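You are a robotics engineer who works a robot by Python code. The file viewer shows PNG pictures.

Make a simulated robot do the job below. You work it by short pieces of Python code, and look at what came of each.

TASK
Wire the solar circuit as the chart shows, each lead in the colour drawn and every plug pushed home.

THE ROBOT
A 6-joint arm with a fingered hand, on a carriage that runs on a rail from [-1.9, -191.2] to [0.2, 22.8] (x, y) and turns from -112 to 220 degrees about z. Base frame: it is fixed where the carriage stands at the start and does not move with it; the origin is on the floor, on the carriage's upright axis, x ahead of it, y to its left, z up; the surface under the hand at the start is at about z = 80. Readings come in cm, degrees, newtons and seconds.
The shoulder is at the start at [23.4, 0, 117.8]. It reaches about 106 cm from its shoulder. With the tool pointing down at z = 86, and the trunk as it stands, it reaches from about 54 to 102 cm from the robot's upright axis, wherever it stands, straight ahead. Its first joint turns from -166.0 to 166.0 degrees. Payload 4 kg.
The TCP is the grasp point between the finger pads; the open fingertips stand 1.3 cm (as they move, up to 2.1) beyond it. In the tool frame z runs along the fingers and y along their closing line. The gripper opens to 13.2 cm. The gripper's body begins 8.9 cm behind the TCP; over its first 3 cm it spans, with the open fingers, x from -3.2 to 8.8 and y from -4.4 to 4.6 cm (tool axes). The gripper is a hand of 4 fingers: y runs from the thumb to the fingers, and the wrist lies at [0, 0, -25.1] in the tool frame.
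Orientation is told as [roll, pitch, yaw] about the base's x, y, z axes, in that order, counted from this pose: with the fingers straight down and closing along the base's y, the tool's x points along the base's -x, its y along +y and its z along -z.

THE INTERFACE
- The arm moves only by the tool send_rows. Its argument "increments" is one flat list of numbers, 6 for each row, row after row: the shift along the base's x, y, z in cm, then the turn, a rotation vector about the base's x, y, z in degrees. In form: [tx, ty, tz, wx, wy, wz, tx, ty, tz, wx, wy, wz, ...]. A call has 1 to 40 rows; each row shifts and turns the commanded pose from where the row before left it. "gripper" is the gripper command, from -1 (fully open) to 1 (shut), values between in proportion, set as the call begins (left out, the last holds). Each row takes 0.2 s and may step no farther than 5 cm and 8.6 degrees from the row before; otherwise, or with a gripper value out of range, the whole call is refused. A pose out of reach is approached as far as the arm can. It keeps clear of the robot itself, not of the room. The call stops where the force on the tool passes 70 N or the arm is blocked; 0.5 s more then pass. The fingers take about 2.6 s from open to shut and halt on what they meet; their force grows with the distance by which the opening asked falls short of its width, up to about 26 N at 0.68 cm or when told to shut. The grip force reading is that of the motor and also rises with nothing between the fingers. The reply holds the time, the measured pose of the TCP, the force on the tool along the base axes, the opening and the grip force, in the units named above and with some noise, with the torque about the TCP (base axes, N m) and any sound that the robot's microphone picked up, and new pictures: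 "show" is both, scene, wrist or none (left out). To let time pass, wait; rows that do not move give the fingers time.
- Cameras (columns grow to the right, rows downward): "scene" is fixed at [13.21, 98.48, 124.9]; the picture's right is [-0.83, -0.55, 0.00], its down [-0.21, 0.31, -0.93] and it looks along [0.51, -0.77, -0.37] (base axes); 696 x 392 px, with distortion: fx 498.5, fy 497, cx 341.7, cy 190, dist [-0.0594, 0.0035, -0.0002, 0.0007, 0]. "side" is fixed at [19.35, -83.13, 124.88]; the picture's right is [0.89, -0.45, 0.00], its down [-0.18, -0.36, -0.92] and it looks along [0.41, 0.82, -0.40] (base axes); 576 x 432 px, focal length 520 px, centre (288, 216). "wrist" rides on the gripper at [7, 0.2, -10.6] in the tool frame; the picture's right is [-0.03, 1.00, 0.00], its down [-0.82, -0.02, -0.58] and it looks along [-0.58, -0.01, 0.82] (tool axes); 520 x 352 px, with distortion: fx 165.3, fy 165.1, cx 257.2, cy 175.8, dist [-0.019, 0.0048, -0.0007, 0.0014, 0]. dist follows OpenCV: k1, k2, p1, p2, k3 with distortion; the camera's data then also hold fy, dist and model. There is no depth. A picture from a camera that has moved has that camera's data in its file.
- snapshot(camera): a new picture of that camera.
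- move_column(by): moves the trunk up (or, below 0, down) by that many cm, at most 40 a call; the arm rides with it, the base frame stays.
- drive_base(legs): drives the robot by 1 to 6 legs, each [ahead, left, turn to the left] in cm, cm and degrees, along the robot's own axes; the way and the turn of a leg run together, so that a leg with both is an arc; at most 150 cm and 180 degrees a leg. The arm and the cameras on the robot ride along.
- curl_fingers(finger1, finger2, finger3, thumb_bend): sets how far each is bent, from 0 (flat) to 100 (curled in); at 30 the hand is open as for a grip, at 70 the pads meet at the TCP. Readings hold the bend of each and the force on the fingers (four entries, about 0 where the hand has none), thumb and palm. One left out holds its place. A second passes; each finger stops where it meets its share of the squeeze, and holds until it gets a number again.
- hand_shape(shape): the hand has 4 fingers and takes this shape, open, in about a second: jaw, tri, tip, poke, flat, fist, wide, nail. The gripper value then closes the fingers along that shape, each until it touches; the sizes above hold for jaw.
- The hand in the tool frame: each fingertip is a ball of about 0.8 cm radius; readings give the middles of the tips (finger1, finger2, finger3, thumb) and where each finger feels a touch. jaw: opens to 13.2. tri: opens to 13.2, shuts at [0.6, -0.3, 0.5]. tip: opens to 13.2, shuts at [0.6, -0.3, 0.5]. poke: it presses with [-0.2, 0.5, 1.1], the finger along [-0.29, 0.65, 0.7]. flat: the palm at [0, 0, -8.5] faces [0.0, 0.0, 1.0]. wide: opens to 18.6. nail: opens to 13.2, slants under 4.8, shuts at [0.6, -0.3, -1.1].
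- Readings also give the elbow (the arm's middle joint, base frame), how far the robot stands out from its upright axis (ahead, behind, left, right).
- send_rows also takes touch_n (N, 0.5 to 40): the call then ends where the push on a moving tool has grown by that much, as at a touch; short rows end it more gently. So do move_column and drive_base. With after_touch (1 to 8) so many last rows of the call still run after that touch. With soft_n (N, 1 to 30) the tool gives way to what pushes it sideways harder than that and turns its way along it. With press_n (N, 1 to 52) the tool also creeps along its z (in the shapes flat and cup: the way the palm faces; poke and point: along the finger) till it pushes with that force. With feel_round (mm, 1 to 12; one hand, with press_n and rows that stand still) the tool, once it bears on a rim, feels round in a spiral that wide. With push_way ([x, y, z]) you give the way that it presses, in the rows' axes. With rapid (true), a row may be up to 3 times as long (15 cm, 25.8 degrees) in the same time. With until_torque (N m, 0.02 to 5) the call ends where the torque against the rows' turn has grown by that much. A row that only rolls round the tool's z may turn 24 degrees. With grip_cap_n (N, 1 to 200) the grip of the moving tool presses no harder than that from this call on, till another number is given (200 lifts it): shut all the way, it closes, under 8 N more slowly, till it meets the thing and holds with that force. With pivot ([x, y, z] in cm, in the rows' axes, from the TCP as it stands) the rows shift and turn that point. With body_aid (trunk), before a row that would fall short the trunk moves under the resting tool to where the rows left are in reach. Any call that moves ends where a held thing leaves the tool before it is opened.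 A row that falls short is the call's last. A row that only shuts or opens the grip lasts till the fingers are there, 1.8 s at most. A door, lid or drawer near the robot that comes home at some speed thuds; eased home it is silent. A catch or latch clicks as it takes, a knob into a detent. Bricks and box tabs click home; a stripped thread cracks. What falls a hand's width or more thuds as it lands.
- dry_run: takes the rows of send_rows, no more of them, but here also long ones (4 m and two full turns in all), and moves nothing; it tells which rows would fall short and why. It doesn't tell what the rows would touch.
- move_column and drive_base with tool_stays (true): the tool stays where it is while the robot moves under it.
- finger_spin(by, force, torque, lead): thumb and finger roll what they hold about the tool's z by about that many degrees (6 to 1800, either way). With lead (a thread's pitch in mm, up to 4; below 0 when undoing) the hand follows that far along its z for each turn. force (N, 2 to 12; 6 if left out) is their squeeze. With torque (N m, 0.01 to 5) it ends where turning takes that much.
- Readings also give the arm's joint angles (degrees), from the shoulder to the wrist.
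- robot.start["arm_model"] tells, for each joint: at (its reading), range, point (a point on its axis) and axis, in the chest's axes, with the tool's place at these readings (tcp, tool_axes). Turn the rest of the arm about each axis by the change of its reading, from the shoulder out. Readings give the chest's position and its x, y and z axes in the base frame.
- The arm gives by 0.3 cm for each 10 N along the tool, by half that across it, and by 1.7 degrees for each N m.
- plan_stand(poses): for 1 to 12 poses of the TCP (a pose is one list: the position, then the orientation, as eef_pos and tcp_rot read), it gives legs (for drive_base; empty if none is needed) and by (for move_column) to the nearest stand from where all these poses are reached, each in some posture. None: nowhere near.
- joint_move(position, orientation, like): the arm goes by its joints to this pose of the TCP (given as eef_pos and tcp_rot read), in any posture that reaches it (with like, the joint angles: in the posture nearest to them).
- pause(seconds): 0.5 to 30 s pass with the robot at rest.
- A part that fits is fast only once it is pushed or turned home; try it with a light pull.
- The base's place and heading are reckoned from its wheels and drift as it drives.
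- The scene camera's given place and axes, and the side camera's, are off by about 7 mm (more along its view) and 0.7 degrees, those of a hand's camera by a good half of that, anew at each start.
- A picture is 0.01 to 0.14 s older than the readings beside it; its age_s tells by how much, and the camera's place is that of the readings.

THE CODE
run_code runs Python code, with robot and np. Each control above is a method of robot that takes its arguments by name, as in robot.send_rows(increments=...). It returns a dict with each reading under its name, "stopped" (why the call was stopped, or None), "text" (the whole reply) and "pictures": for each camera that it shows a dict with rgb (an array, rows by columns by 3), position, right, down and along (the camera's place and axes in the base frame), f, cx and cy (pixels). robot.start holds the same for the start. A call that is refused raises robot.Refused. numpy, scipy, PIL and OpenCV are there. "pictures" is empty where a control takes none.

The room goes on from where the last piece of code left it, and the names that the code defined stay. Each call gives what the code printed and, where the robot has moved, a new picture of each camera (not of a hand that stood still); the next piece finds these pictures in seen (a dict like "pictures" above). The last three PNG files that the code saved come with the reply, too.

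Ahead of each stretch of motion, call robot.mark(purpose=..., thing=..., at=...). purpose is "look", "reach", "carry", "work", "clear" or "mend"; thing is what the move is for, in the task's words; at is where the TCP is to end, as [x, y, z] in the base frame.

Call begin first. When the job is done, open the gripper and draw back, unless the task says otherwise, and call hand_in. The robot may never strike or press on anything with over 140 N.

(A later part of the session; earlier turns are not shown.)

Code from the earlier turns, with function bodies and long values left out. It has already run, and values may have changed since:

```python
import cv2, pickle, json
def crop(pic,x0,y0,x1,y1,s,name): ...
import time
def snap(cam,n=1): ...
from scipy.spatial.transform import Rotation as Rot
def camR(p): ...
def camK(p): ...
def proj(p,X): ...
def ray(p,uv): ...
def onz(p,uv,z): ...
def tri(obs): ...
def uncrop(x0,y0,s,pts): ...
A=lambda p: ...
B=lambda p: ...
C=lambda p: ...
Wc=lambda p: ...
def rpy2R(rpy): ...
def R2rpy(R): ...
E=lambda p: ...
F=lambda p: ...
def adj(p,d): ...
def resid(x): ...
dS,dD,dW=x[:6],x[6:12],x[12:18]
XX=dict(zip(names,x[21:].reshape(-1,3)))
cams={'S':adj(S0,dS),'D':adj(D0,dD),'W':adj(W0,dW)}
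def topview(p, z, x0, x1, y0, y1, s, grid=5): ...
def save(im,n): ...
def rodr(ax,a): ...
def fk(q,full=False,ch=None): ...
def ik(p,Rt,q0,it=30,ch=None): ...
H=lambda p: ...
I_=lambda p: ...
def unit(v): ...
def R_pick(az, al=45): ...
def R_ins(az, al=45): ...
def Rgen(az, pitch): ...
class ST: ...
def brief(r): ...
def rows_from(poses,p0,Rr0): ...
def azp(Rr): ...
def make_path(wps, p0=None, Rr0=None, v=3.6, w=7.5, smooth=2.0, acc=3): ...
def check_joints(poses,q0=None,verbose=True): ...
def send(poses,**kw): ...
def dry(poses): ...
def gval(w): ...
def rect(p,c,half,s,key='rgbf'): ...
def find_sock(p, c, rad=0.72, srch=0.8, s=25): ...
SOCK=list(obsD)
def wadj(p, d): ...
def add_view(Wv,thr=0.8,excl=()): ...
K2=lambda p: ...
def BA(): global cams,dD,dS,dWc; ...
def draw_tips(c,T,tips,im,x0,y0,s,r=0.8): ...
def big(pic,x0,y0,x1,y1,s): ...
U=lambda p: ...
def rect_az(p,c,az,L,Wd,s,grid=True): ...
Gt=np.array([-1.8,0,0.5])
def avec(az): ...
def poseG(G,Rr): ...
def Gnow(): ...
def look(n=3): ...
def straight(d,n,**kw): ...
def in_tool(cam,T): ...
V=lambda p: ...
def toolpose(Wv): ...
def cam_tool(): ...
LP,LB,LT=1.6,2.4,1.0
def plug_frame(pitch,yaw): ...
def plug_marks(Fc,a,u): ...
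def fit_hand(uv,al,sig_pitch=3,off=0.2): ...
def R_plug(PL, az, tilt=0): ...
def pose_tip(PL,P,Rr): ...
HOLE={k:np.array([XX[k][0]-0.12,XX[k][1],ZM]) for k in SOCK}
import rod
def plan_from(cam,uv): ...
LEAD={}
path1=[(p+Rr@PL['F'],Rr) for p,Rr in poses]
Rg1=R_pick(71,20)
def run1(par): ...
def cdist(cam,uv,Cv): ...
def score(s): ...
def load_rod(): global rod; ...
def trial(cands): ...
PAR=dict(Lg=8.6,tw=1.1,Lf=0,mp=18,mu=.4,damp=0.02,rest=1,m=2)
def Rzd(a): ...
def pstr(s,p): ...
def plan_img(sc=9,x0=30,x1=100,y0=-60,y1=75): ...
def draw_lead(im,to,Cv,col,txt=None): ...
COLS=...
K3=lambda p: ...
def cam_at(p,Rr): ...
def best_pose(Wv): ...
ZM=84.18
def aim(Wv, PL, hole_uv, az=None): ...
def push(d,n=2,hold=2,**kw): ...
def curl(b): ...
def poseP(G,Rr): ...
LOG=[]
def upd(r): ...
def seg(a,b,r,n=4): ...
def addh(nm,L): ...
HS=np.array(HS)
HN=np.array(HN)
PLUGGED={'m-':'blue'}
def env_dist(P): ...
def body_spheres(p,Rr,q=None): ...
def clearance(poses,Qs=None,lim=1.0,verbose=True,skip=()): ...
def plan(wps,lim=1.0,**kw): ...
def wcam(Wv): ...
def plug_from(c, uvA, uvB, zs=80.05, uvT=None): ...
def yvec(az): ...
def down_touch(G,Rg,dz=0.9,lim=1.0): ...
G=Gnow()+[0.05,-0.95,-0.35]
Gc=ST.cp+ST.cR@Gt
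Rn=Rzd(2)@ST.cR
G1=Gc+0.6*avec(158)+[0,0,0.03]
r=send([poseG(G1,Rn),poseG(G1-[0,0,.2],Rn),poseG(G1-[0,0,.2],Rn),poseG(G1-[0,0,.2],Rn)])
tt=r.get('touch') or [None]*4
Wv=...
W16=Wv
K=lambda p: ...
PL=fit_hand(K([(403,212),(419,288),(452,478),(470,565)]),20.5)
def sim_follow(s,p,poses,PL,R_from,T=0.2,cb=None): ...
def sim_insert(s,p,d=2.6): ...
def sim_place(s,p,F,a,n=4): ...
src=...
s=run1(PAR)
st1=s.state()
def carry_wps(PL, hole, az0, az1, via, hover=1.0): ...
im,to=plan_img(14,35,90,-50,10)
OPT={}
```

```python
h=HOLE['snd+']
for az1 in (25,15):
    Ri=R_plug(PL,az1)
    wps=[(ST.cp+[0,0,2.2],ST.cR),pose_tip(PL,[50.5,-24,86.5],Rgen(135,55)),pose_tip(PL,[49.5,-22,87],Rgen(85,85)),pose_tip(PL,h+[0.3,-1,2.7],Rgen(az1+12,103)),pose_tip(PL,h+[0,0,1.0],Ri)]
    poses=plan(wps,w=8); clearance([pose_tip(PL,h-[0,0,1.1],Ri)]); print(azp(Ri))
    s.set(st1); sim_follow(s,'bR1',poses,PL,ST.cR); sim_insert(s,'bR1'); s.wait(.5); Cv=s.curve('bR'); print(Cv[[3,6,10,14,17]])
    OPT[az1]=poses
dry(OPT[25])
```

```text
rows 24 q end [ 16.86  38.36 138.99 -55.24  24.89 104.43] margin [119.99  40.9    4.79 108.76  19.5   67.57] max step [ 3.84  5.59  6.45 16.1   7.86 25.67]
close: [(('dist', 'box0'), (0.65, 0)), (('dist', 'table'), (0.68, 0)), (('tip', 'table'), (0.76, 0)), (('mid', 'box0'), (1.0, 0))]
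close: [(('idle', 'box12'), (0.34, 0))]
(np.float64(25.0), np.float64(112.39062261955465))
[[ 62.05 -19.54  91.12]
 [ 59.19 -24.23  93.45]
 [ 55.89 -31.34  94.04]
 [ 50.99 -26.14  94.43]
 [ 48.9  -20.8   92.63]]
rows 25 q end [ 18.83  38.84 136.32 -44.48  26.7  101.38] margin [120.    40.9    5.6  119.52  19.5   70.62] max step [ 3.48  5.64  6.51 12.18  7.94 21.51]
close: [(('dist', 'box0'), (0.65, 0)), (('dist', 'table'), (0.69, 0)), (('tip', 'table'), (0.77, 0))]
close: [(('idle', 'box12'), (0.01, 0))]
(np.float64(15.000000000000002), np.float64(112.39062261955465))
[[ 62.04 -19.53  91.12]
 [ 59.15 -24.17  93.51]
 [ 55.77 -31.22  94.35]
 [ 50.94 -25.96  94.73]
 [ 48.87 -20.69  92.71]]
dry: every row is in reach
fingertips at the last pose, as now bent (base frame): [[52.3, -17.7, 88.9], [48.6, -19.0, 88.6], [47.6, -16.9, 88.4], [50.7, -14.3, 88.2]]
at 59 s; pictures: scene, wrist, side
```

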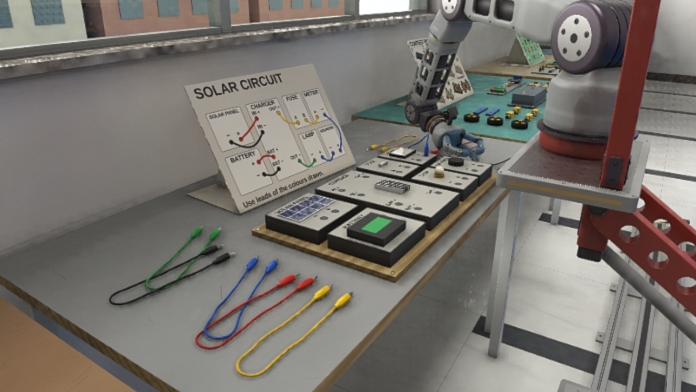

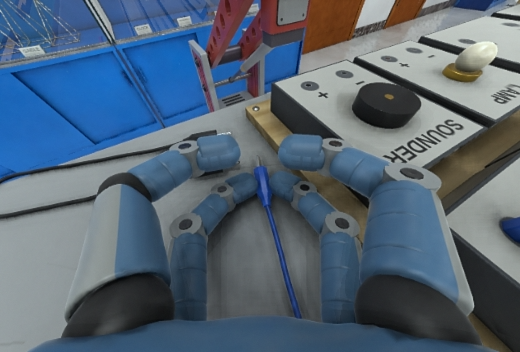

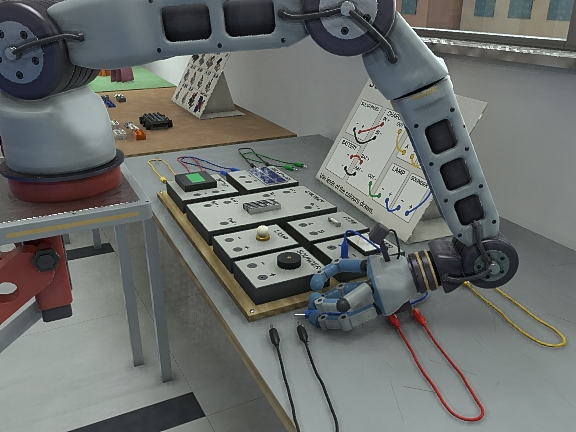

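```python
poses=OPT[25]
robot.mark(purpose='carry',thing='blue plug to SOUNDER +',at=list(poses[-1][0]))
r=send(poses); print(r.get('touch'),r['fingertips'])
W17=look(); crop(W17,220,110,305,220,11,'a.png')
```

```text
t 64.5 stop None pos [49.73, -17.06, 88.01] rot [8.4, -21.7, -157.9] F [-0.2, -0.5, -0.4] w 2.29 g 4.8 ff [0.0, 4.6, 4.5, 0.0, 0.1, 0.0] q [17.0, 38.3, 0.0, 139.3, -56.1, 24.5, 105.1]
   err [ 0.04  0.1  -0.12] [ 0.12 -0.26  0.26]
[None, [-1.91, 0.76, 0.34], [-1.82, -0.36, 0.39], None] [[1.79, 1.7, -1.34], [-1.79, 1.28, 0.39], [-1.72, -0.95, 0.31], [1.77, -2.04, -1.1]]
at 65 s; pictures: scene, wrist, side, a.png
```

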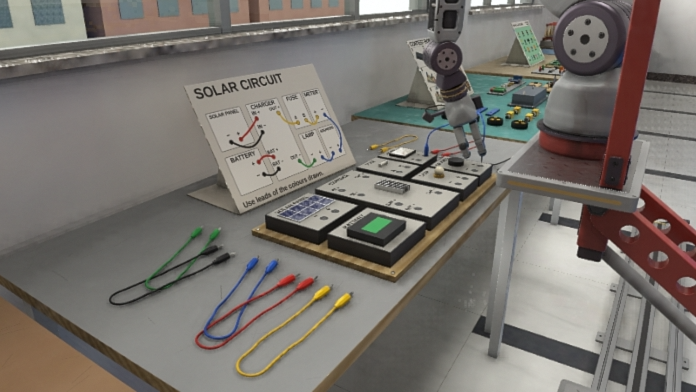

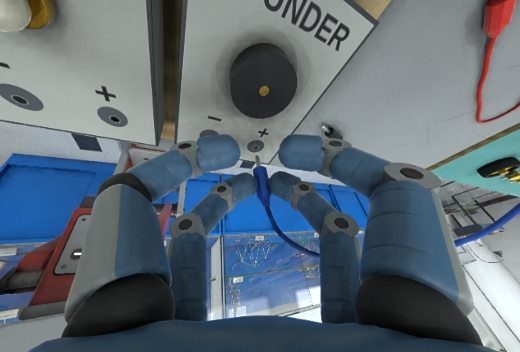

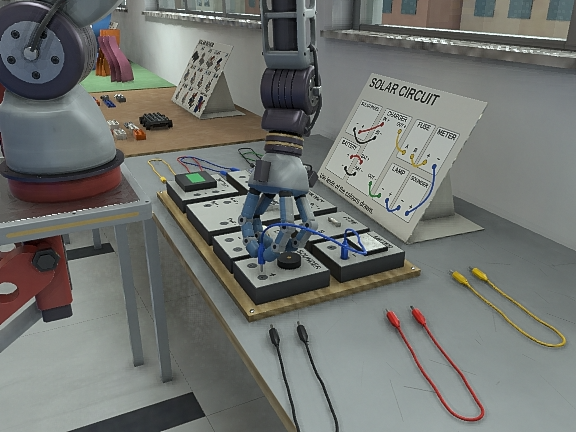

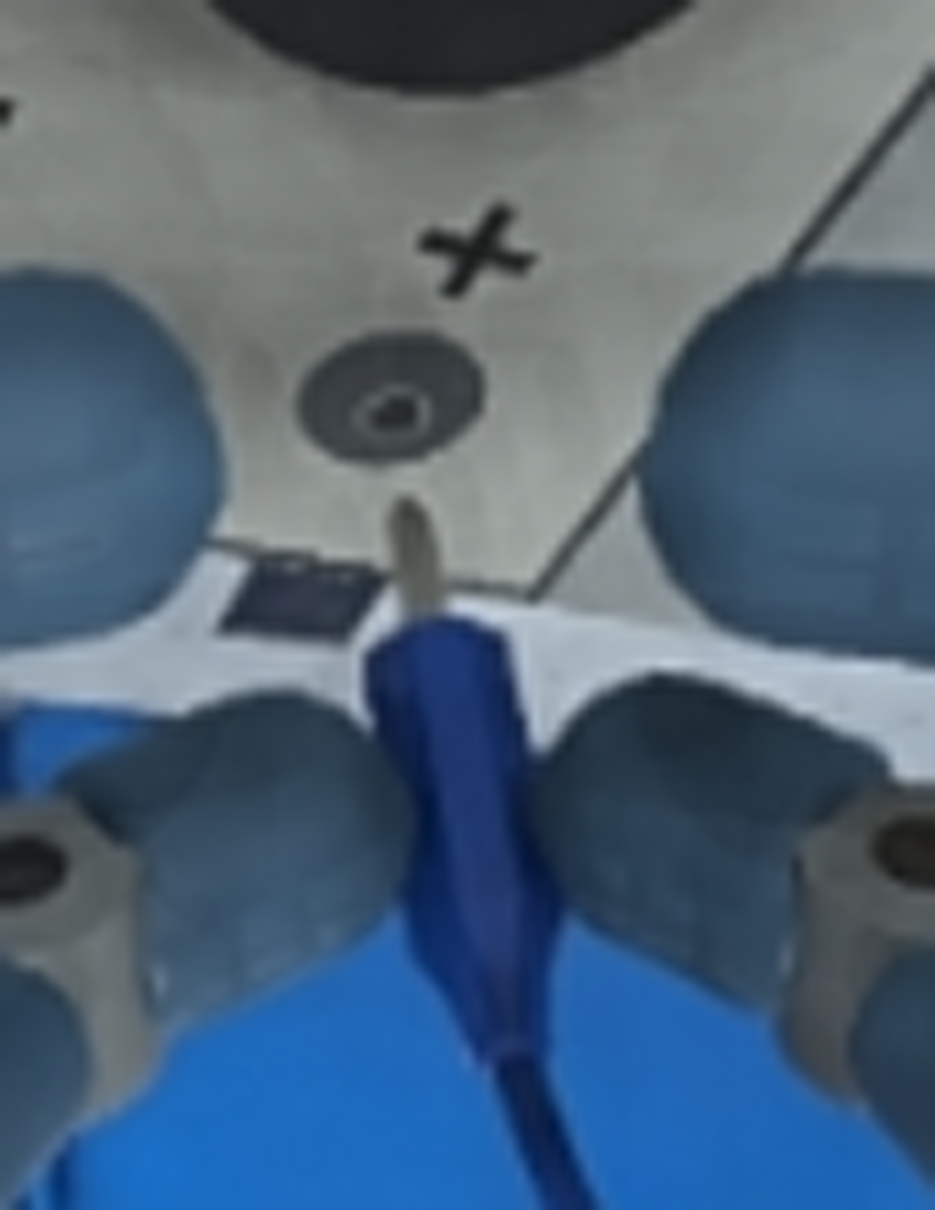

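```python
NA=(np.nan,np.nan)
PL=fit_hand(K3([(404,492),(432,615),NA,(513,1057)]),22,sig_pitch=3)
h,Rn=aim(W17,PL,K3((393,411))); print(HOLE['snd+'],onz(wcam(W17),K3((392,397)),ZM),XX['snd+'])
def fixed_check(PL,Wv,name='b.png',R_=22,s=12):
    p,Rr=best_pose(Wv); ims=[]
    for cam,d in (('side',dD),('scene',dS)):
        c=adj(snap(cam,3),d); P=p+np.array([PL['tip'],PL['F'],PL['F']-3.4*PL['a']])@Rr.T; uv=proj(c,P); u0,v0=(uv[1]-R_).astype(int)
        u0=int(np.clip(u0,0,c['rgb'].shape[1]-2*R_)); v0=int(np.clip(v0,0,c['rgb'].shape[0]-2*R_))
        im=big(c,u0,v0,u0+2*R_,v0+2*R_,s)
        for w in (uv-[u0,v0]+.5)*s-.5: cv2.circle(im,tuple(int(a) for a in w),2,(255,255,0),-1)
        ims.append(im)
    save(np.hstack(ims),name)
fixed_check(PL,W17)
```

```text
F [-1.31 -0.18  2.  ] pitch 23.6 yaw -8.3 g 1.67 tip [-0.68 -0.41  3.45] res [-0.19 -0.06  0.25  0.26 -0.1  -0.21 -0.14  0.53]
hole [ 47.93 -18.04  84.21] tip [ 47.95 -17.98  85.16] d [-0.02 -0.06 -0.95] axis [ 0.02  0.02 -1.  ] zoff -0.04
[ 47.89 -18.07  84.18] [[ 48.08 -17.86  84.18]] [ 48.04 -18.02  84.19]
at 65 s; pictures: b.png
```

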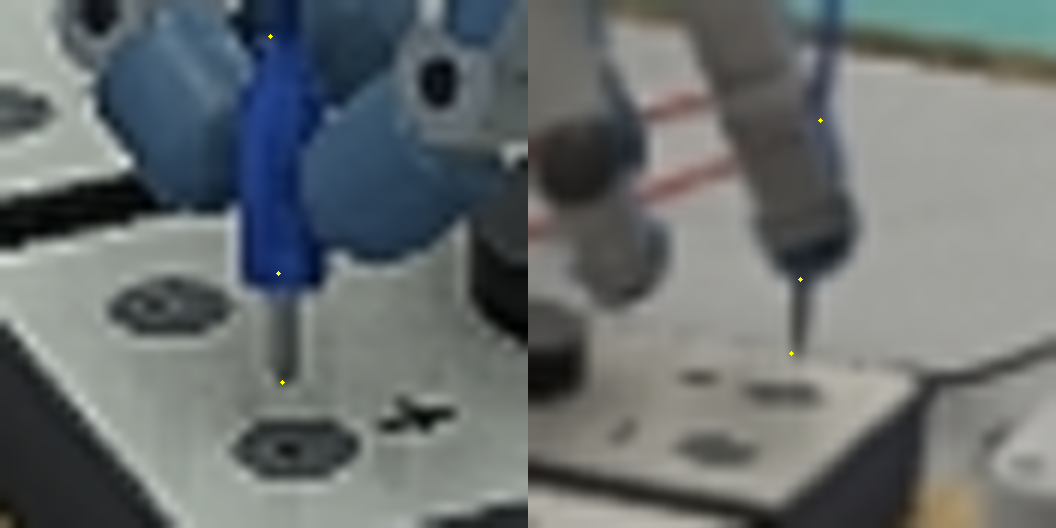

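```python
def enter(PL,h,Rn,name):
    robot.mark(purpose='work',thing=name,at=list(pose_tip(PL,h-[0,0,1.3],Rn)[0]))
    ps=make_path([pose_tip(PL,h+[0,0,.25],Rn)],v=0.45,w=2,acc=1)+[pose_tip(PL,h+[0,0,.25-0.2*k],Rn) for k in range(1,5)]
    r=send(ps,touch_n=3.0); dep=h[2]-(ST.p+ST.R@PL['tip'])[2]; print('depth %.2f'%dep)
    ST.h=h
    if dep<0.35: print('NOT IN'); return False
    d=(ST.cp+ST.cR@PL['tip'])[2]-(h[2]-1.3)
    r=push(d,n=3,hold=2); dep=h[2]-(ST.p+ST.R@PL['tip'])[2]; print('depth %.2f'%dep,r['finger forces'])
    return dep>0.75 and not r['stopped'] and r['mean force'][2]<6.5
def press_home(key,colour,PL,d=1.4):
    hx=ST.cp+ST.cR@PL['tip']; az,pt=azp(ST.cR); Rl=Rgen(az,min(pt,112))
    robot.mark(purpose='work',thing=f'press {colour} plug home in {key}',at=list(poseP([hx[0],hx[1],ST.h[2]+2.9],Rl)[0]))
    curl(64.5)
    send(make_path([poseP([hx[0],hx[1],ST.h[2]+3.7],Rl)],v=1.2,w=4,acc=2))
    W_a=look(1); curl(71); W_b=look(1)
    n0=len(LOG); r=push(d,n=5,hold=2); W_c=look(2)
    heard=[l['heard'] for l in LOG[n0:] if 'heard' in l]
    save(np.hstack([big(w,235,125,290,210,9) for w in (W_a,W_b,W_c)]),'a.png')
    return heard,r
ok=enter(PL,h,Rn,'blue plug into SOUNDER +')
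if ok: print(press_home('SOUNDER +','blue',PL)[0])
else: crop(look(),220,110,305,220,11,'a.png')
```

```text
t 66.1 stop None pos [49.77, -17.0, 86.52] rot [9.3, -23.3, -158.3] F [-0.1, 0.0, 0.6] w 2.29 g 5.5 ff [0.0, 5.0, 4.8, 0.0, 0.0, 0.0] q [15.8, 41.5, 0.0, 138.2, -59.3, 25.2, 109.7]
   err [ 0.04  0.16 -0.06] [-0.14 -0.29  0.22]
depth 0.61
t 67.2 stop None pos [49.81, -17.08, 85.8] rot [9.3, -23.4, -158.3] F [-0.6, 0.9, 3.6] w 2.29 g 4.5 ff [0.1, 3.9, 4.4, 0.0, 0.0, 0.0] q [15.9, 42.6, 0.0, 138.0, -61.2, 24.8, 111.8]
   err [ 0.08  0.08 -0.03] [-0.18 -0.2   0.22]
   mean [-0.45, 0.3, 2.25] tip [ 48.01 -17.96  82.89] [None, [-1.81, 0.92, 0.32], [-1.85, -0.17, 0.26], None] [[-1.77, 1.22, 0.41], [-1.77, -0.8, 0.2]] [] []
depth 1.33 [0.1, 3.9, 4.4, 0.0, 0.0, 0.0]
curl 64.5 bend [70.0, 64.0, 64.0, 52.0] ff [0.0, 0.1, 0.0, 0.0, 0.1, 0.0] F [-0.2, 0.02, 0.5] [[1.79, 1.7, -1.34], [-1.82, 1.95, 0.52], [-1.77, -1.79, 0.39], [1.77, -2.04, -1.1]] None None
t 69.5 stop None pos [49.42, -17.12, 87.58] rot [0.5, -21.8, -154.9] F [-0.5, 0.6, -0.5] w 2.28 g 0.0 ff [0.0, 0.0, 0.0, 0.0, 0.0, 0.0] q [20.6, 39.2, 0.0, 136.4, -40.2, 24.9, 83.7]
   err [-0.16  0.13 -0.08] [-0.33 -0.38  0.07]
curl 71 bend [70.0, 68.0, 69.0, 96.0] ff [0.0, 8.6, 8.4, 0.0, 0.0, 0.0] F [0.33, -0.23, 1.3] [[1.79, 1.7, -1.34], [-1.8, 1.06, 0.6], [-1.77, -0.88, 0.61], [1.77, -2.04, -1.1]] [None, [-1.82, 0.54, 0.68], [-1.79, -0.44, 0.7], None] None
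   HEARD snap
t 72.1 stop None pos [49.54, -17.14, 86.73] rot [0.6, -22.3, -154.8] F [-1.2, -3.3, 13.2] w 2.31 g 12.0 ff [0.0, 13.5, 10.7, 0.1, 0.0, 0.0] q [20.3, 40.8, 0.0, 135.8, -41.8, 24.7, 85.6]
   err [-0.04  0.11  0.47] [-0.63  0.03  0.21]
   mean [-1.02, -1.95, 13.9] tip [ 47.63 -17.63  83.79] [None, [-1.77, 0.61, 0.55], [-1.81, -0.47, 0.65], None] [[-1.77, 1.04, 0.49], [-1.86, -0.93, 0.38]] ['heard'] []
['snap']
at 72 s; pictures: scene, wrist, side, a.png
```

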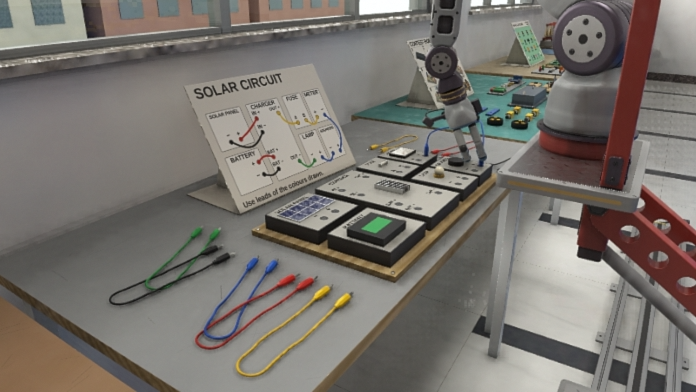

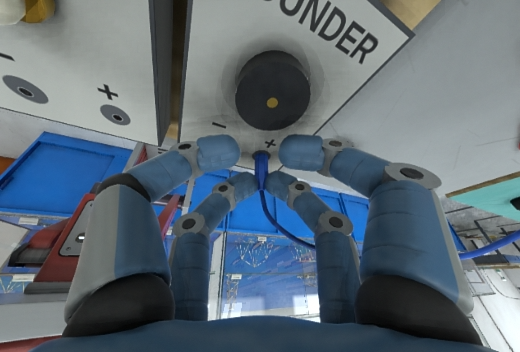

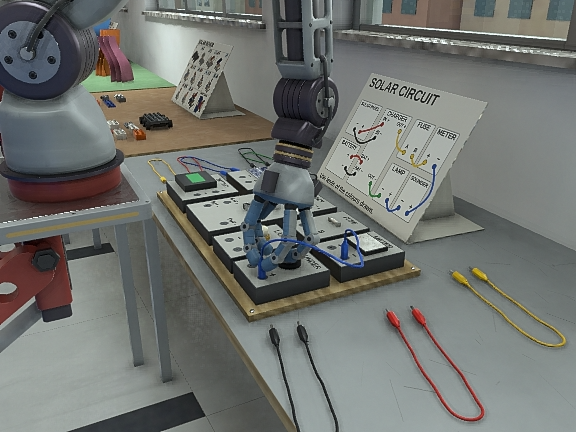

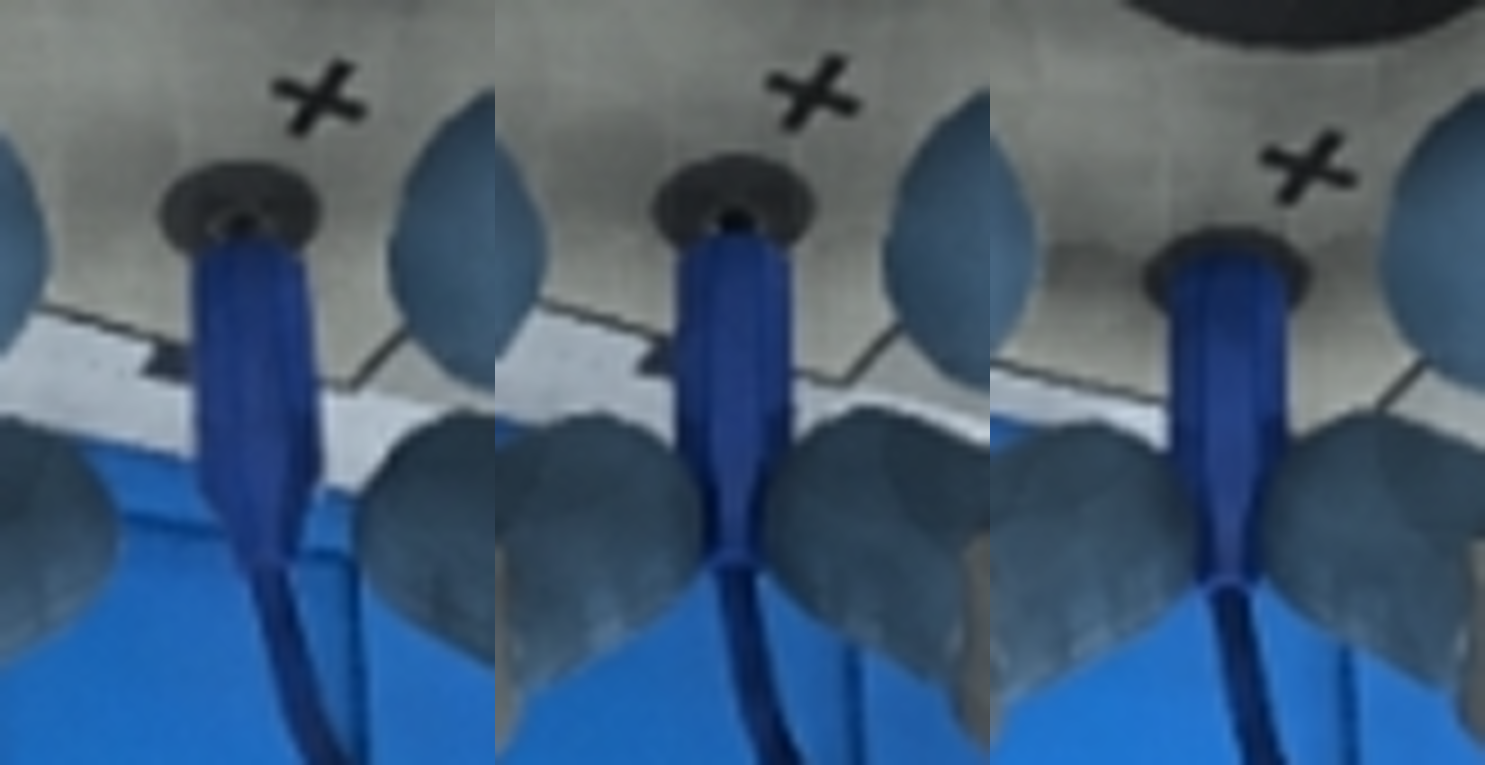

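```python
def release(key,colour):
    robot.mark(purpose='clear',thing=f'{colour} plug in {key}',at=list(ST.cp+[0,0,1.1]))
    r=send([(ST.cp+[0,0,d],ST.cR) for d in (0.5,1.1)]); curl(64)
    Wv=look(2); crop(Wv,235,125,290,210,8,'a.png'); PLUGGED[key]=colour; return Wv
release('snd+','blue')
D18=snap('side',3); crop(D18,220,190,420,330,6,'b.png')
# plans of the other leads, from the first pictures
LEAD['yR']=(plan_from(cams['D'],E([(990,122),(1050,170),(1110,217),(1180,270),(1250,312),(1290,345),(1298,368),(1270,385),(1210,375),(1140,335),(1075,283),(1030,240),(970,190),(915,140)])),83,82)
LEAD['rR']=(plan_from(cams['D'],E([(740,300),(785,370),(835,435),(885,495),(925,565),(962,620),(970,655),(940,680),(885,672),(840,642),(800,590),(765,535),(720,470),(680,385),(638,314)])),74,73)
LEAD['yL']=(plan_from(cams['S'],F([(1008,407),(940,465),(860,520),(780,575),(730,625),(678,668),(663,700),(680,733),(725,746),(780,725),(840,672),(900,617),(960,575),(1030,507),(1101,441)])),-90,-90)
for k,(P2,a0,a1) in LEAD.items(): print(k,P2[0],P2[-1],rod.resample(P2,19)[1],np.degrees(np.arctan2(*(P2[0]-P2[2])[::-1])),np.degrees(np.arctan2(*(P2[-1]-P2[-3])[::-1])))
```

```text
t 73.0 stop None pos [49.41, -17.17, 87.37] rot [0.6, -21.8, -154.8] F [1.4, -0.5, -1.0] w 2.3 g 3.9 ff [0.0, 3.5, 3.4, 0.0, 0.0, 0.0] q [20.6, 39.6, 0.0, 136.2, -40.5, 24.8, 84.0]
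   err [-0.17  0.08  0.01] [-0.42 -0.42  0.2 ]
curl 64 bend [70.0, 64.0, 64.0, 52.0] ff [0.0, 0.0, 0.0, 0.1, 0.0, 0.0] F [0.21, -0.16, 0.42] [[1.79, 1.7, -1.34], [-1.84, 1.79, 0.5], [-1.84, -1.86, 0.45], [1.77, -2.04, -1.1]] None None
bR [ 57.87 -31.46] [ 54.18 -30.08] 38.42773214554609 68.17370522006016 65.29235010198786
yR [ 84.22 -29.68] [ 80.3  -29.37] 38.17931383939493 79.27959608479483 78.47393362618504
rR [ 66.25 -34.99] [ 62.39 -34.01] 38.62081593074075 72.8490229029578 69.70194500747643
yL [52.35 46.42] [48.55 46.36] 38.36598219797337 -92.16846409597984 -88.3029892682424
at 74 s; pictures: scene, wrist, side, a.png, b.png
```

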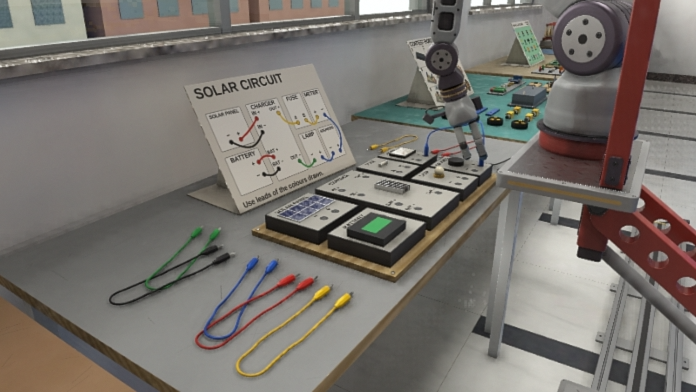

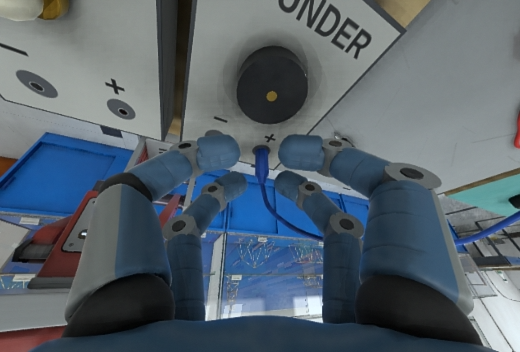

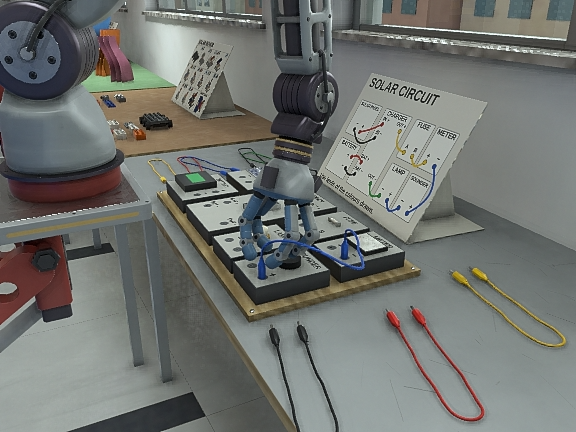

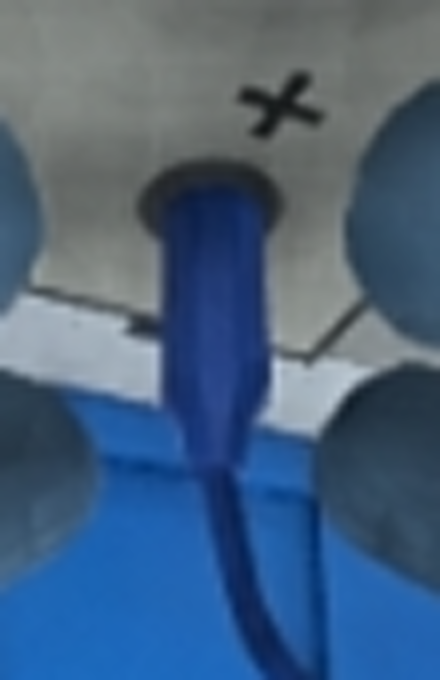

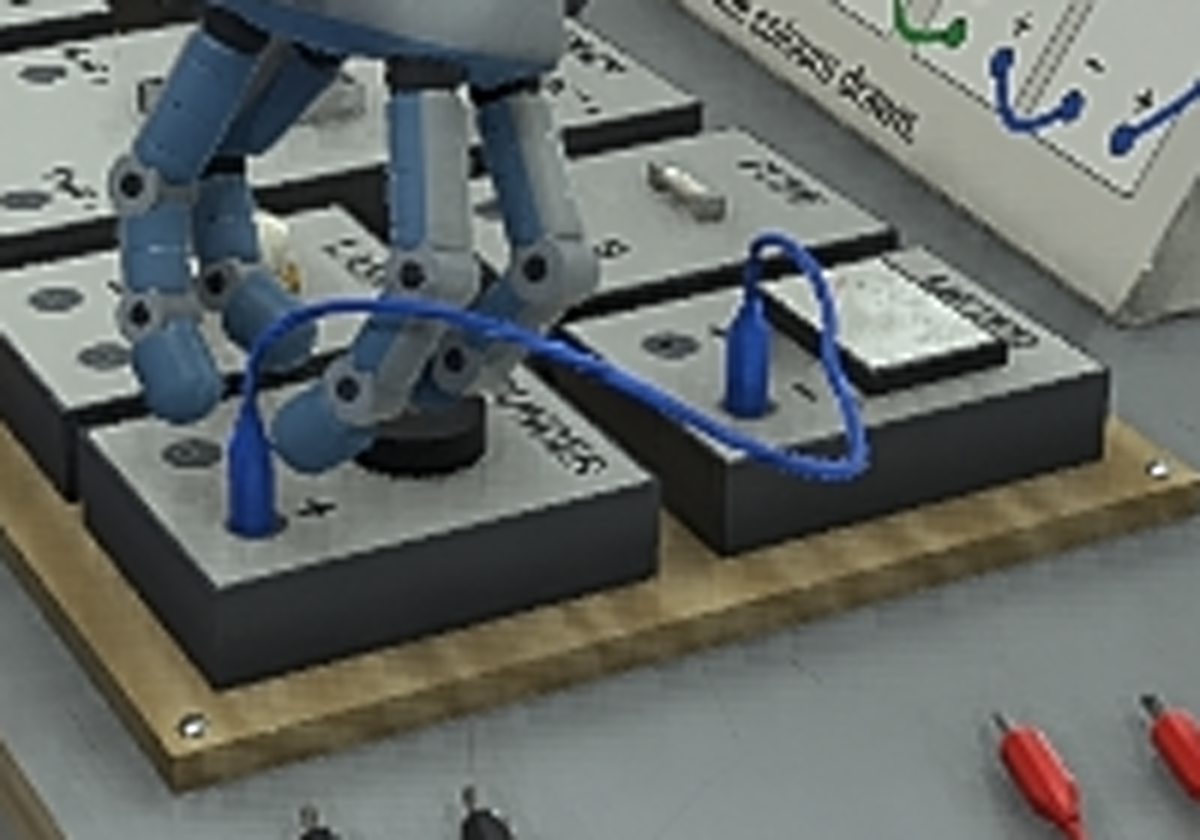

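```python
print(proj(cams['D'],s.curve('bR')[[3,6,10,14,17]]),uncrop(220,190,6,(860,470)))
a_,u_=plug_frame(20.5,0); PLN=dict(F=np.array([-1.38,0,2.02]),a=a_,u=u_); PLN['tip']=PLN['F']+LP*a_
def grasp_pose(F,az,g=1.75,al=20.5):
    G=F-g*avec(az); G=np.r_[G[:2],F[2]+0.22]; return poseG(G,Rgen(az,al))
def pickable(F,a):
    az=np.degrees(np.arctan2(a[1],a[0])); el=np.degrees(np.arcsin(a[2])); p,Rr=grasp_pose(F,az)
    P,rr,nm=body_spheres(p+[0,0,.0],Rr); w=p-25.1*Rr[:,2]; P=np.r_[P,[w]]; rr=np.r_[rr,5.5]
    zs=F[2]-0.55; worst=(9,'')
    for k,d in env_dist(P).items():
        top=80 if k=='table' else (rod.BOXES[int(k[3:])][2][1] if k.startswith('box') else 99)
        if top<zs+0.25: continue
        d=(d-rr).min()
        if d<worst[0]: worst=(round(float(d),2),k)
    return az,el,worst,w
def first_wps(F,az0,hole,az1,via,PL=PLN,pit=None,azs=None):
    p0,R0_=grasp_pose(F,az0); wps=[(p0+[0,0,2.0],R0_)]; n=len(via)
    for i,v in enumerate(via):
        f=(i+1)/(n+1); wps.append(pose_tip(PL,v,Rgen(az0+(az1-az0)*f if azs is None else azs[i],20+90*min(1,f*1.1) if pit is None else pit[i])))
    Ri=R_plug(PL,az1)
    wps+=[pose_tip(PL,hole+[0,0,3.0],Ri),pose_tip(PL,hole+[0,0,1.0],Ri)]
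    return (p0,R0_),wps
def sim_first(lead,e,key,az1,via,par=None,pit=None,azs=None,others=(),n=19,trace=None):
    s=rod.Sim({k:LEAD[k] for k in (lead,)+tuple(others)},par or PAR,n=n); pn=lead+str(e); F,a=s.plug(pn); az0=np.degrees(np.arctan2(a[1],a[0]))
    (p0,R0_),wps=first_wps(F,az0,HOLE[key],az1,via,pit=pit,azs=azs); poses=make_path(wps,p0,R0_)
    s.hold(pn); sim_follow(s,pn,poses,PLN,R0_,cb=trace); s.wait(.8); sim_insert(s,pn); s.wait(.3)
    return s,poses
def report(s,lead,e):
    F,a=s.plug(lead+str(1-e)); az,el,worst,w=pickable(F,a); return f'F {F} az {az:.0f} el {el:.0f} clr {worst} wrist {w} apex {s.curve(lead)[10]}'
im,to=plan_img(14,40,100,-55,10); i=0
for e in (0,1):
    for key in ('m+','fB'):
        s,poses=sim_first('yR',e,key,90,[[78,-23,87],[70,-17,88]]); print(i,e,key,report(s,'yR',e)); Cv=s.curve('yR'); draw_lead(im,to,Cv if e==0 else Cv[::-1],COLS[i],str(i)); i+=1
save(im,'a.png')
```

```text
[[345.97 223.08]
 [347.26 223.25]
 [354.97 241.46]
 [304.08 230.73]
 [273.95 232.45]] [362.92 267.92]
0 0 m+ F [ 78.75 -23.11  80.57] az -1 el 0 clr (-1.06, 'box5') wrist [ 53.66 -22.51  91.44] apex [ 57.57 -26.21  82.82]
1 0 fB F [ 80.2  -24.35  80.54] az -15 el -10 clr (-1.91, 'plug m-') wrist [ 55.94 -17.91  91.42] apex [ 59.21 -21.82  84.6 ]
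2 1 m+ F [ 86.77 -28.77  80.58] az -17 el 0 clr (-0.82, 'plug m-') wrist [ 62.74 -21.5   91.45] apex [ 65.91 -26.09  80.58]
3 1 fB F [ 83.99 -26.08  80.56] az -20 el -0 clr (-1.28, 'plug m-') wrist [ 60.36 -17.61  91.43] apex [ 63.4  -22.13  82.16]
at 74 s; pictures: a.png
```

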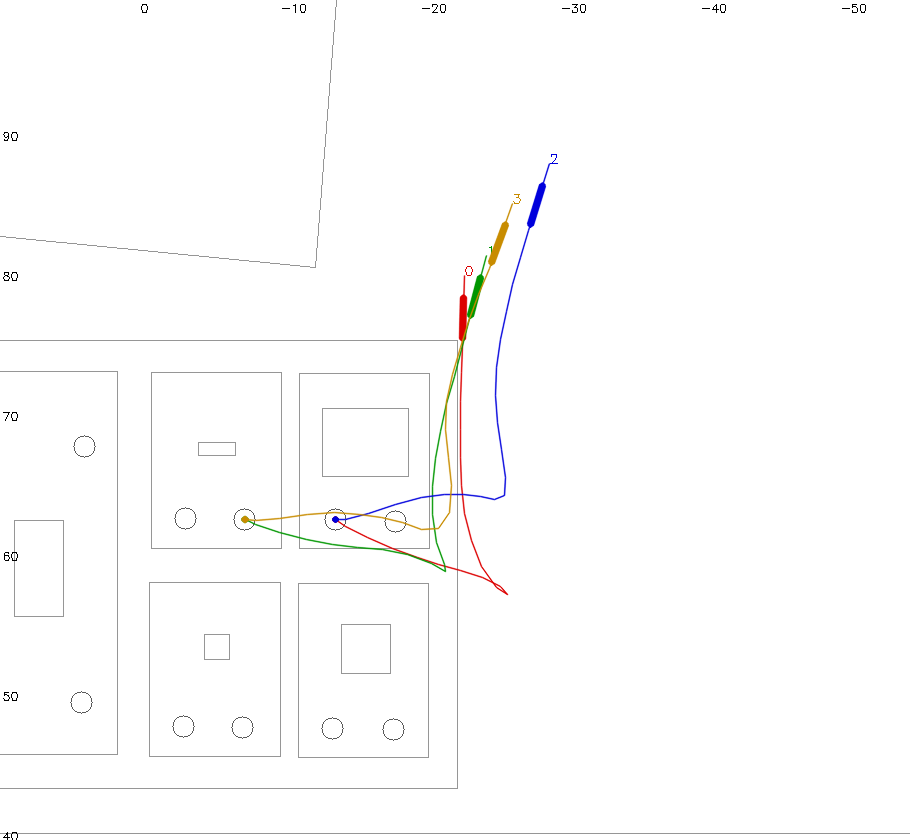

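```python
loop2=uncrop(220,190,6,[(250,395),(258,345),(300,312),(380,301),(470,320),(560,352),(640,390),(730,440),(800,468),(850,468),(860,440),(840,390),(828,320),(808,260),(775,237),(753,270)])
S18=snap('scene',3); crop(S18,410,85,510,180,9,'b.png'); d18=adj(D18,dD)
PL2=dict(F=np.array([-1.31,-0.18,2.0]),a=plug_frame(23.6,-8.3)[0],u=plug_frame(23.6,-8.3)[1]); PL2['tip']=PL2['F']+LP*PL2['a']
p16,R16=W16['T']
def run12(par,n,dt):
    s=rod.Sim({'bR':LEAD['bR']},par,n=n,dt=dt); s.hold('bR0'); F,a=s.plug('bR0')
    s.move('bR0',[(F+[0,0,d],np.eye(3)) for d in (0.2,0.6,1.3,2.2,3)]); s.wait(0.4)
    s.move('bR0',[(Fq,Rr@Rg1.T) for Fq,Rr in path1]); s.wait(.8); sc=score(s); C1=s.curve('bR')
    sim_insert(s,'bR0'); s.hold('bR1'); sim_place(s,'bR1',p16+R16@PL2['F'],R16@PL2['a']); sim_follow(s,'bR1',OPT[25],PL2,R16); sim_insert(s,'bR1'); s.wait(.5)
    Cv=s.curve('bR'); return sc,C1,cdist(d18,loop2,Cv).mean(),Cv
im=big(D18,220,190,420,330,6)
for i,(Lg,tw,mp,m) in enumerate(((8.6,1.1,18,2),(8.6,.5,12,2),(8.0,.6,12,2),(7.6,1.0,10,2),(8.6,.25,12,2),(8,1.1,18,3))):
    t=time.time(); par=dict(PAR,Lg=Lg,tw=tw,mp=mp,m=m); sc,C1,e2,Cv=run12(par,14,0.004)
    print(Lg,tw,mp,m,'%.2f %.2f'%sc[:2],sc[2],'az %.0f'%np.degrees(np.arctan2(*(C1[-1]-C1[-2])[[1,0]])),'| %.2f'%e2,Cv[8],'%.1fs'%(time.time()-t))
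    cv2.polylines(im,[((proj(d18,Cv)-[220,190]+.5)*6).astype(np.int32)],False,COLS[i],1)
save(im,'a.png')
```

```text
8.6 1.1 18 2 0.42 0.81 [-0.57  0.03 -0.02] az 160 | 0.97 [ 54.92 -31.74  93.98] 2.0s
8.6 0.5 12 2 0.78 0.88 [-0.24  0.29 -0.02] az 168 | 0.69 [ 54.73 -32.    93.  ] 2.1s
8.0 0.6 12 2 0.74 0.85 [-1.58 -1.4  -0.01] az 171 | 0.66 [ 54.74 -32.16  88.22] 1.9s
7.6 1.0 10 2 1.01 1.02 [-2.13 -2.    0.  ] az 170 | 0.95 [ 54.66 -31.74  85.86] 2.6s
8.6 0.25 12 2 1.07 1.02 [-0.25  0.21 -0.  ] az 173 | 0.66 [ 54.62 -31.97  92.62] 2.1s
8 1.1 18 3 0.78 0.91 [-1.87 -0.87 -0.  ] az 166 | 0.36 [ 54.89 -31.81  90.88] 2.2s
at 74 s; pictures: b.png, a.png
```

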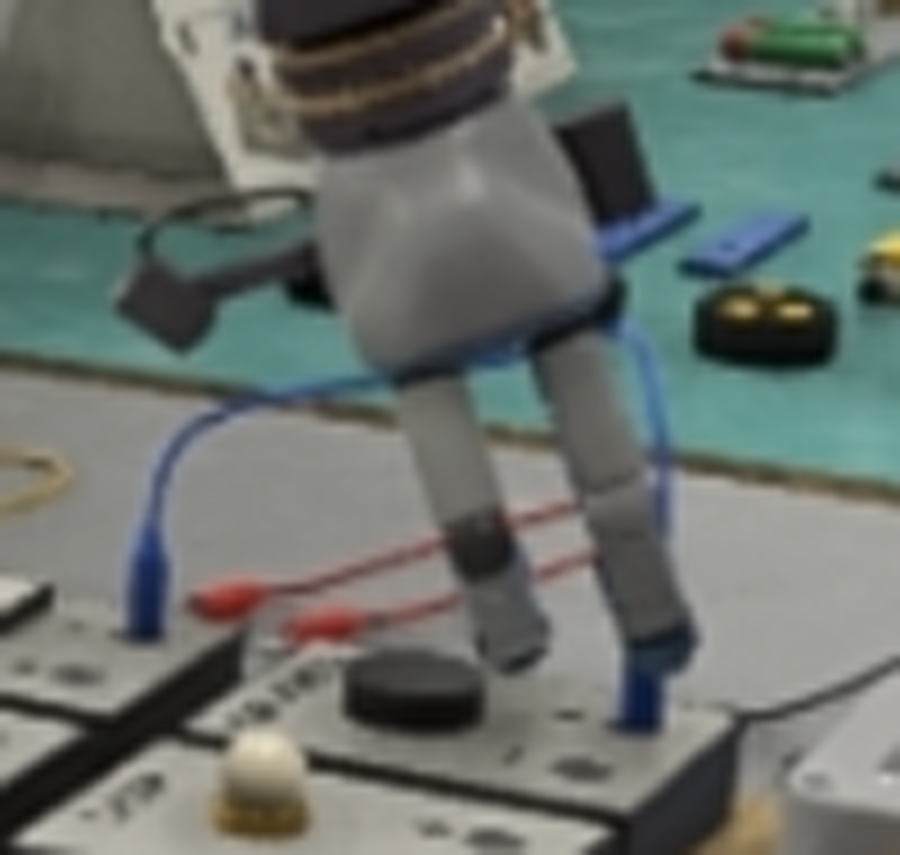

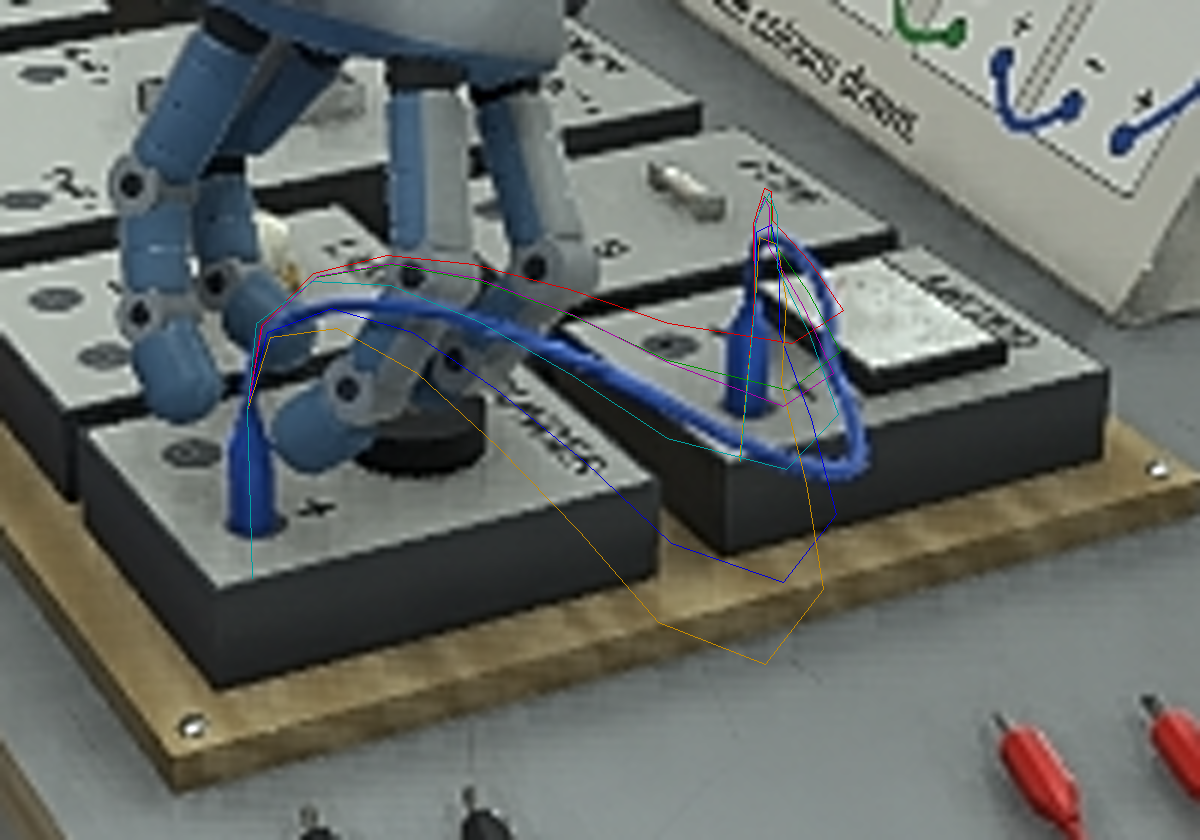

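```python
PAR=dict(Lg=8.3,tw=1.1,Lf=0,mp=16,mu=.4,damp=0.02,rest=1,m=2.2)
sc,C1,e2,Cv=run12(PAR,14,0.004); print(sc,e2); ARCH={'bR':rod.resample(Cv[1:-1],40)[0]}
def soft_clear(p,Rr):
    P,rr,nm=body_spheres(p,Rr); w=p-25.1*Rr[:,2]; P=np.r_[P,[w,w+[0,0,6]]]; rr=np.r_[rr,5.5,5.5]
    if not ARCH: return 9
    A_=np.vstack(list(ARCH.values())); return float((np.linalg.norm(P[:,None]-A_[None],axis=2)-rr[:,None]).min())
_sims={}
def get_sim(leads,par):
    k=(leads,tuple(par.items()))
    if k not in _sims:
        s=rod.Sim({l:LEAD[l] for l in leads},par,n=14,dt=0.004); _sims[k]=(s,s.state())
    s,st=_sims[k]; s.set(st)
    for l in leads:
        for e in '01': g=s.m.geom(l+e+'pin'); g.contype=g.conaffinity=1
    return s
def sim_first(lead,e,key,az1,via,par=None,pit=None,azs=None,others=(),trace=None):
    s=get_sim((lead,)+tuple(others),par or PAR); pn=lead+str(e); F,a=s.plug(pn); az0=np.degrees(np.arctan2(a[1],a[0]))
    (p0,R0_),wps=first_wps(F,az0,HOLE[key],az1,via,pit=pit,azs=azs); poses=make_path(wps,p0,R0_)
    s.hold(pn); sim_follow(s,pn,poses,PLN,R0_,cb=trace); s.wait(.6); sim_insert(s,pn)
    return s,poses
def evalp(s,lead,e):
    F,a=s.plug(lead+str(1-e)); az,el,worst,w=pickable(F,a); sf=soft_clear(*grasp_pose(F,az))
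    return dict(F=F,az=az,el=el,clr=worst,soft=sf,w=w,apex=s.curve(lead)[8],C=s.curve(lead))
def show(o): return f"F {o['F']} az {o['az']:.0f} el {o['el']:.0f} clr {o['clr']} soft {o['soft']:.1f} apex {o['apex']}"
rng=np.random.default_rng(0); OUT=[]; t=time.time()
while time.time()-t<100:
    e=int(rng.integers(2)); key=('m+','fB')[int(rng.random()<.3)]; az1=float(rng.choice([70,90,110]))
    via=[[rng.uniform(68,92),rng.uniform(-42,-18),rng.uniform(84,108)],[rng.uniform(62,78),rng.uniform(-22,0),rng.uniform(90,102)]]
    s,poses=sim_first('yR',e,key,az1,via); o=evalp(s,'yR',e); o.update(e=e,key=key,az1=az1,via=np.round(via,1).tolist(),n=len(poses)); OUT.append(o)
def rank(o): return min(o['clr'][0],3)+0.3*min(o['soft'],2)-abs(o['el'])*.2
OUT.sort(key=rank,reverse=True); print(len(OUT))
im,to=plan_img(14,40,100,-55,10)
for i,o in enumerate(OUT[:10]):
    print(i,o['e'],o['key'],o['az1'],o['via'],o['n'],show(o)); draw_lead(im,to,o['C'] if o['e']==0 else o['C'][::-1],COLS[i],str(i))
save(im,'a.png')
```

```text
(np.float64(0.559301189881905), np.float64(0.9143265860443877), array([-1.67, -0.3 , -0.01])) 0.35052107671635147
151
0 1 fB 90.0 [[73.9, -28.2, 93.5], [77.9, -1.7, 91.8]] 21 F [ 86.94 -28.8   80.57] az -60 el -8 clr (1.9, 'box4') soft 10.8 apex [ 71.18 -16.61  84.64]
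1 0 m+ 70.0 [[90.3, -18.8, 84.4], [75.8, -0.4, 101.5]] 23 F [ 84.14 -28.34  80.52] az -8 el 0 clr (1.4, 'box0') soft -4.3 apex [ 63.06 -23.46  80.64]
2 1 m+ 90.0 [[87.6, -41.9, 104.6], [62.5, -5.9, 92.1]] 28 F [ 78.02 -29.04  80.56] az -11 el 0 clr (0.65, 'box0') soft -1.7 apex [ 56.28 -25.36  81.24]
3 1 m+ 70.0 [[87.6, -36.1, 104.6], [64.8, -11.4, 91.6]] 25 F [ 82.52 -28.96  80.59] az -14 el 0 clr (1.01, 'box0') soft -3.4 apex [ 60.67 -26.26  81.3 ]
4 1 m+ 110.0 [[79.4, -35.9, 85.7], [62.3, -9.2, 92.3]] 21 F [ 81.3  -28.92  80.55] az -9 el 0 clr (0.69, 'box0') soft -3.0 apex [ 59.37 -26.56  81.22]
5 1 m+ 90.0 [[77.3, -23.9, 100.5], [73.0, -5.0, 94.8]] 19 F [ 87.05 -27.25  80.57] az -42 el -9 clr (0.86, 'box0') soft 4.7 apex [ 68.91 -19.38  85.17]
6 1 m+ 90.0 [[78.9, -23.0, 106.1], [76.4, -4.3, 93.9]] 22 F [ 86.93 -25.55  80.57] az -42 el -9 clr (0.75, 'box0') soft 5.7 apex [ 68.79 -19.52  85.17]
7 0 m+ 90.0 [[91.9, -18.5, 100.5], [72.4, -6.9, 94.7]] 20 F [ 73.13 -30.71  80.54] az -109 el -0 clr (-1.0, 'box5') soft 8.2 apex [74.65 -9.81 81.73]
8 1 m+ 90.0 [[72.1, -38.4, 86.9], [63.2, -10.2, 92.0]] 20 F [ 81.82 -28.42  80.58] az -9 el 0 clr (0.57, 'box0') soft -3.2 apex [ 59.85 -26.49  81.24]
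9 1 m+ 110.0 [[84.4, -21.8, 97.9], [70.3, -10.6, 100.7]] 18 F [ 88.41 -20.74  80.58] az 5 el -0 clr (0.24, 'plug m-') soft -2.7 apex [ 67.1  -25.87  81.12]
at 74 s; pictures: a.png
```

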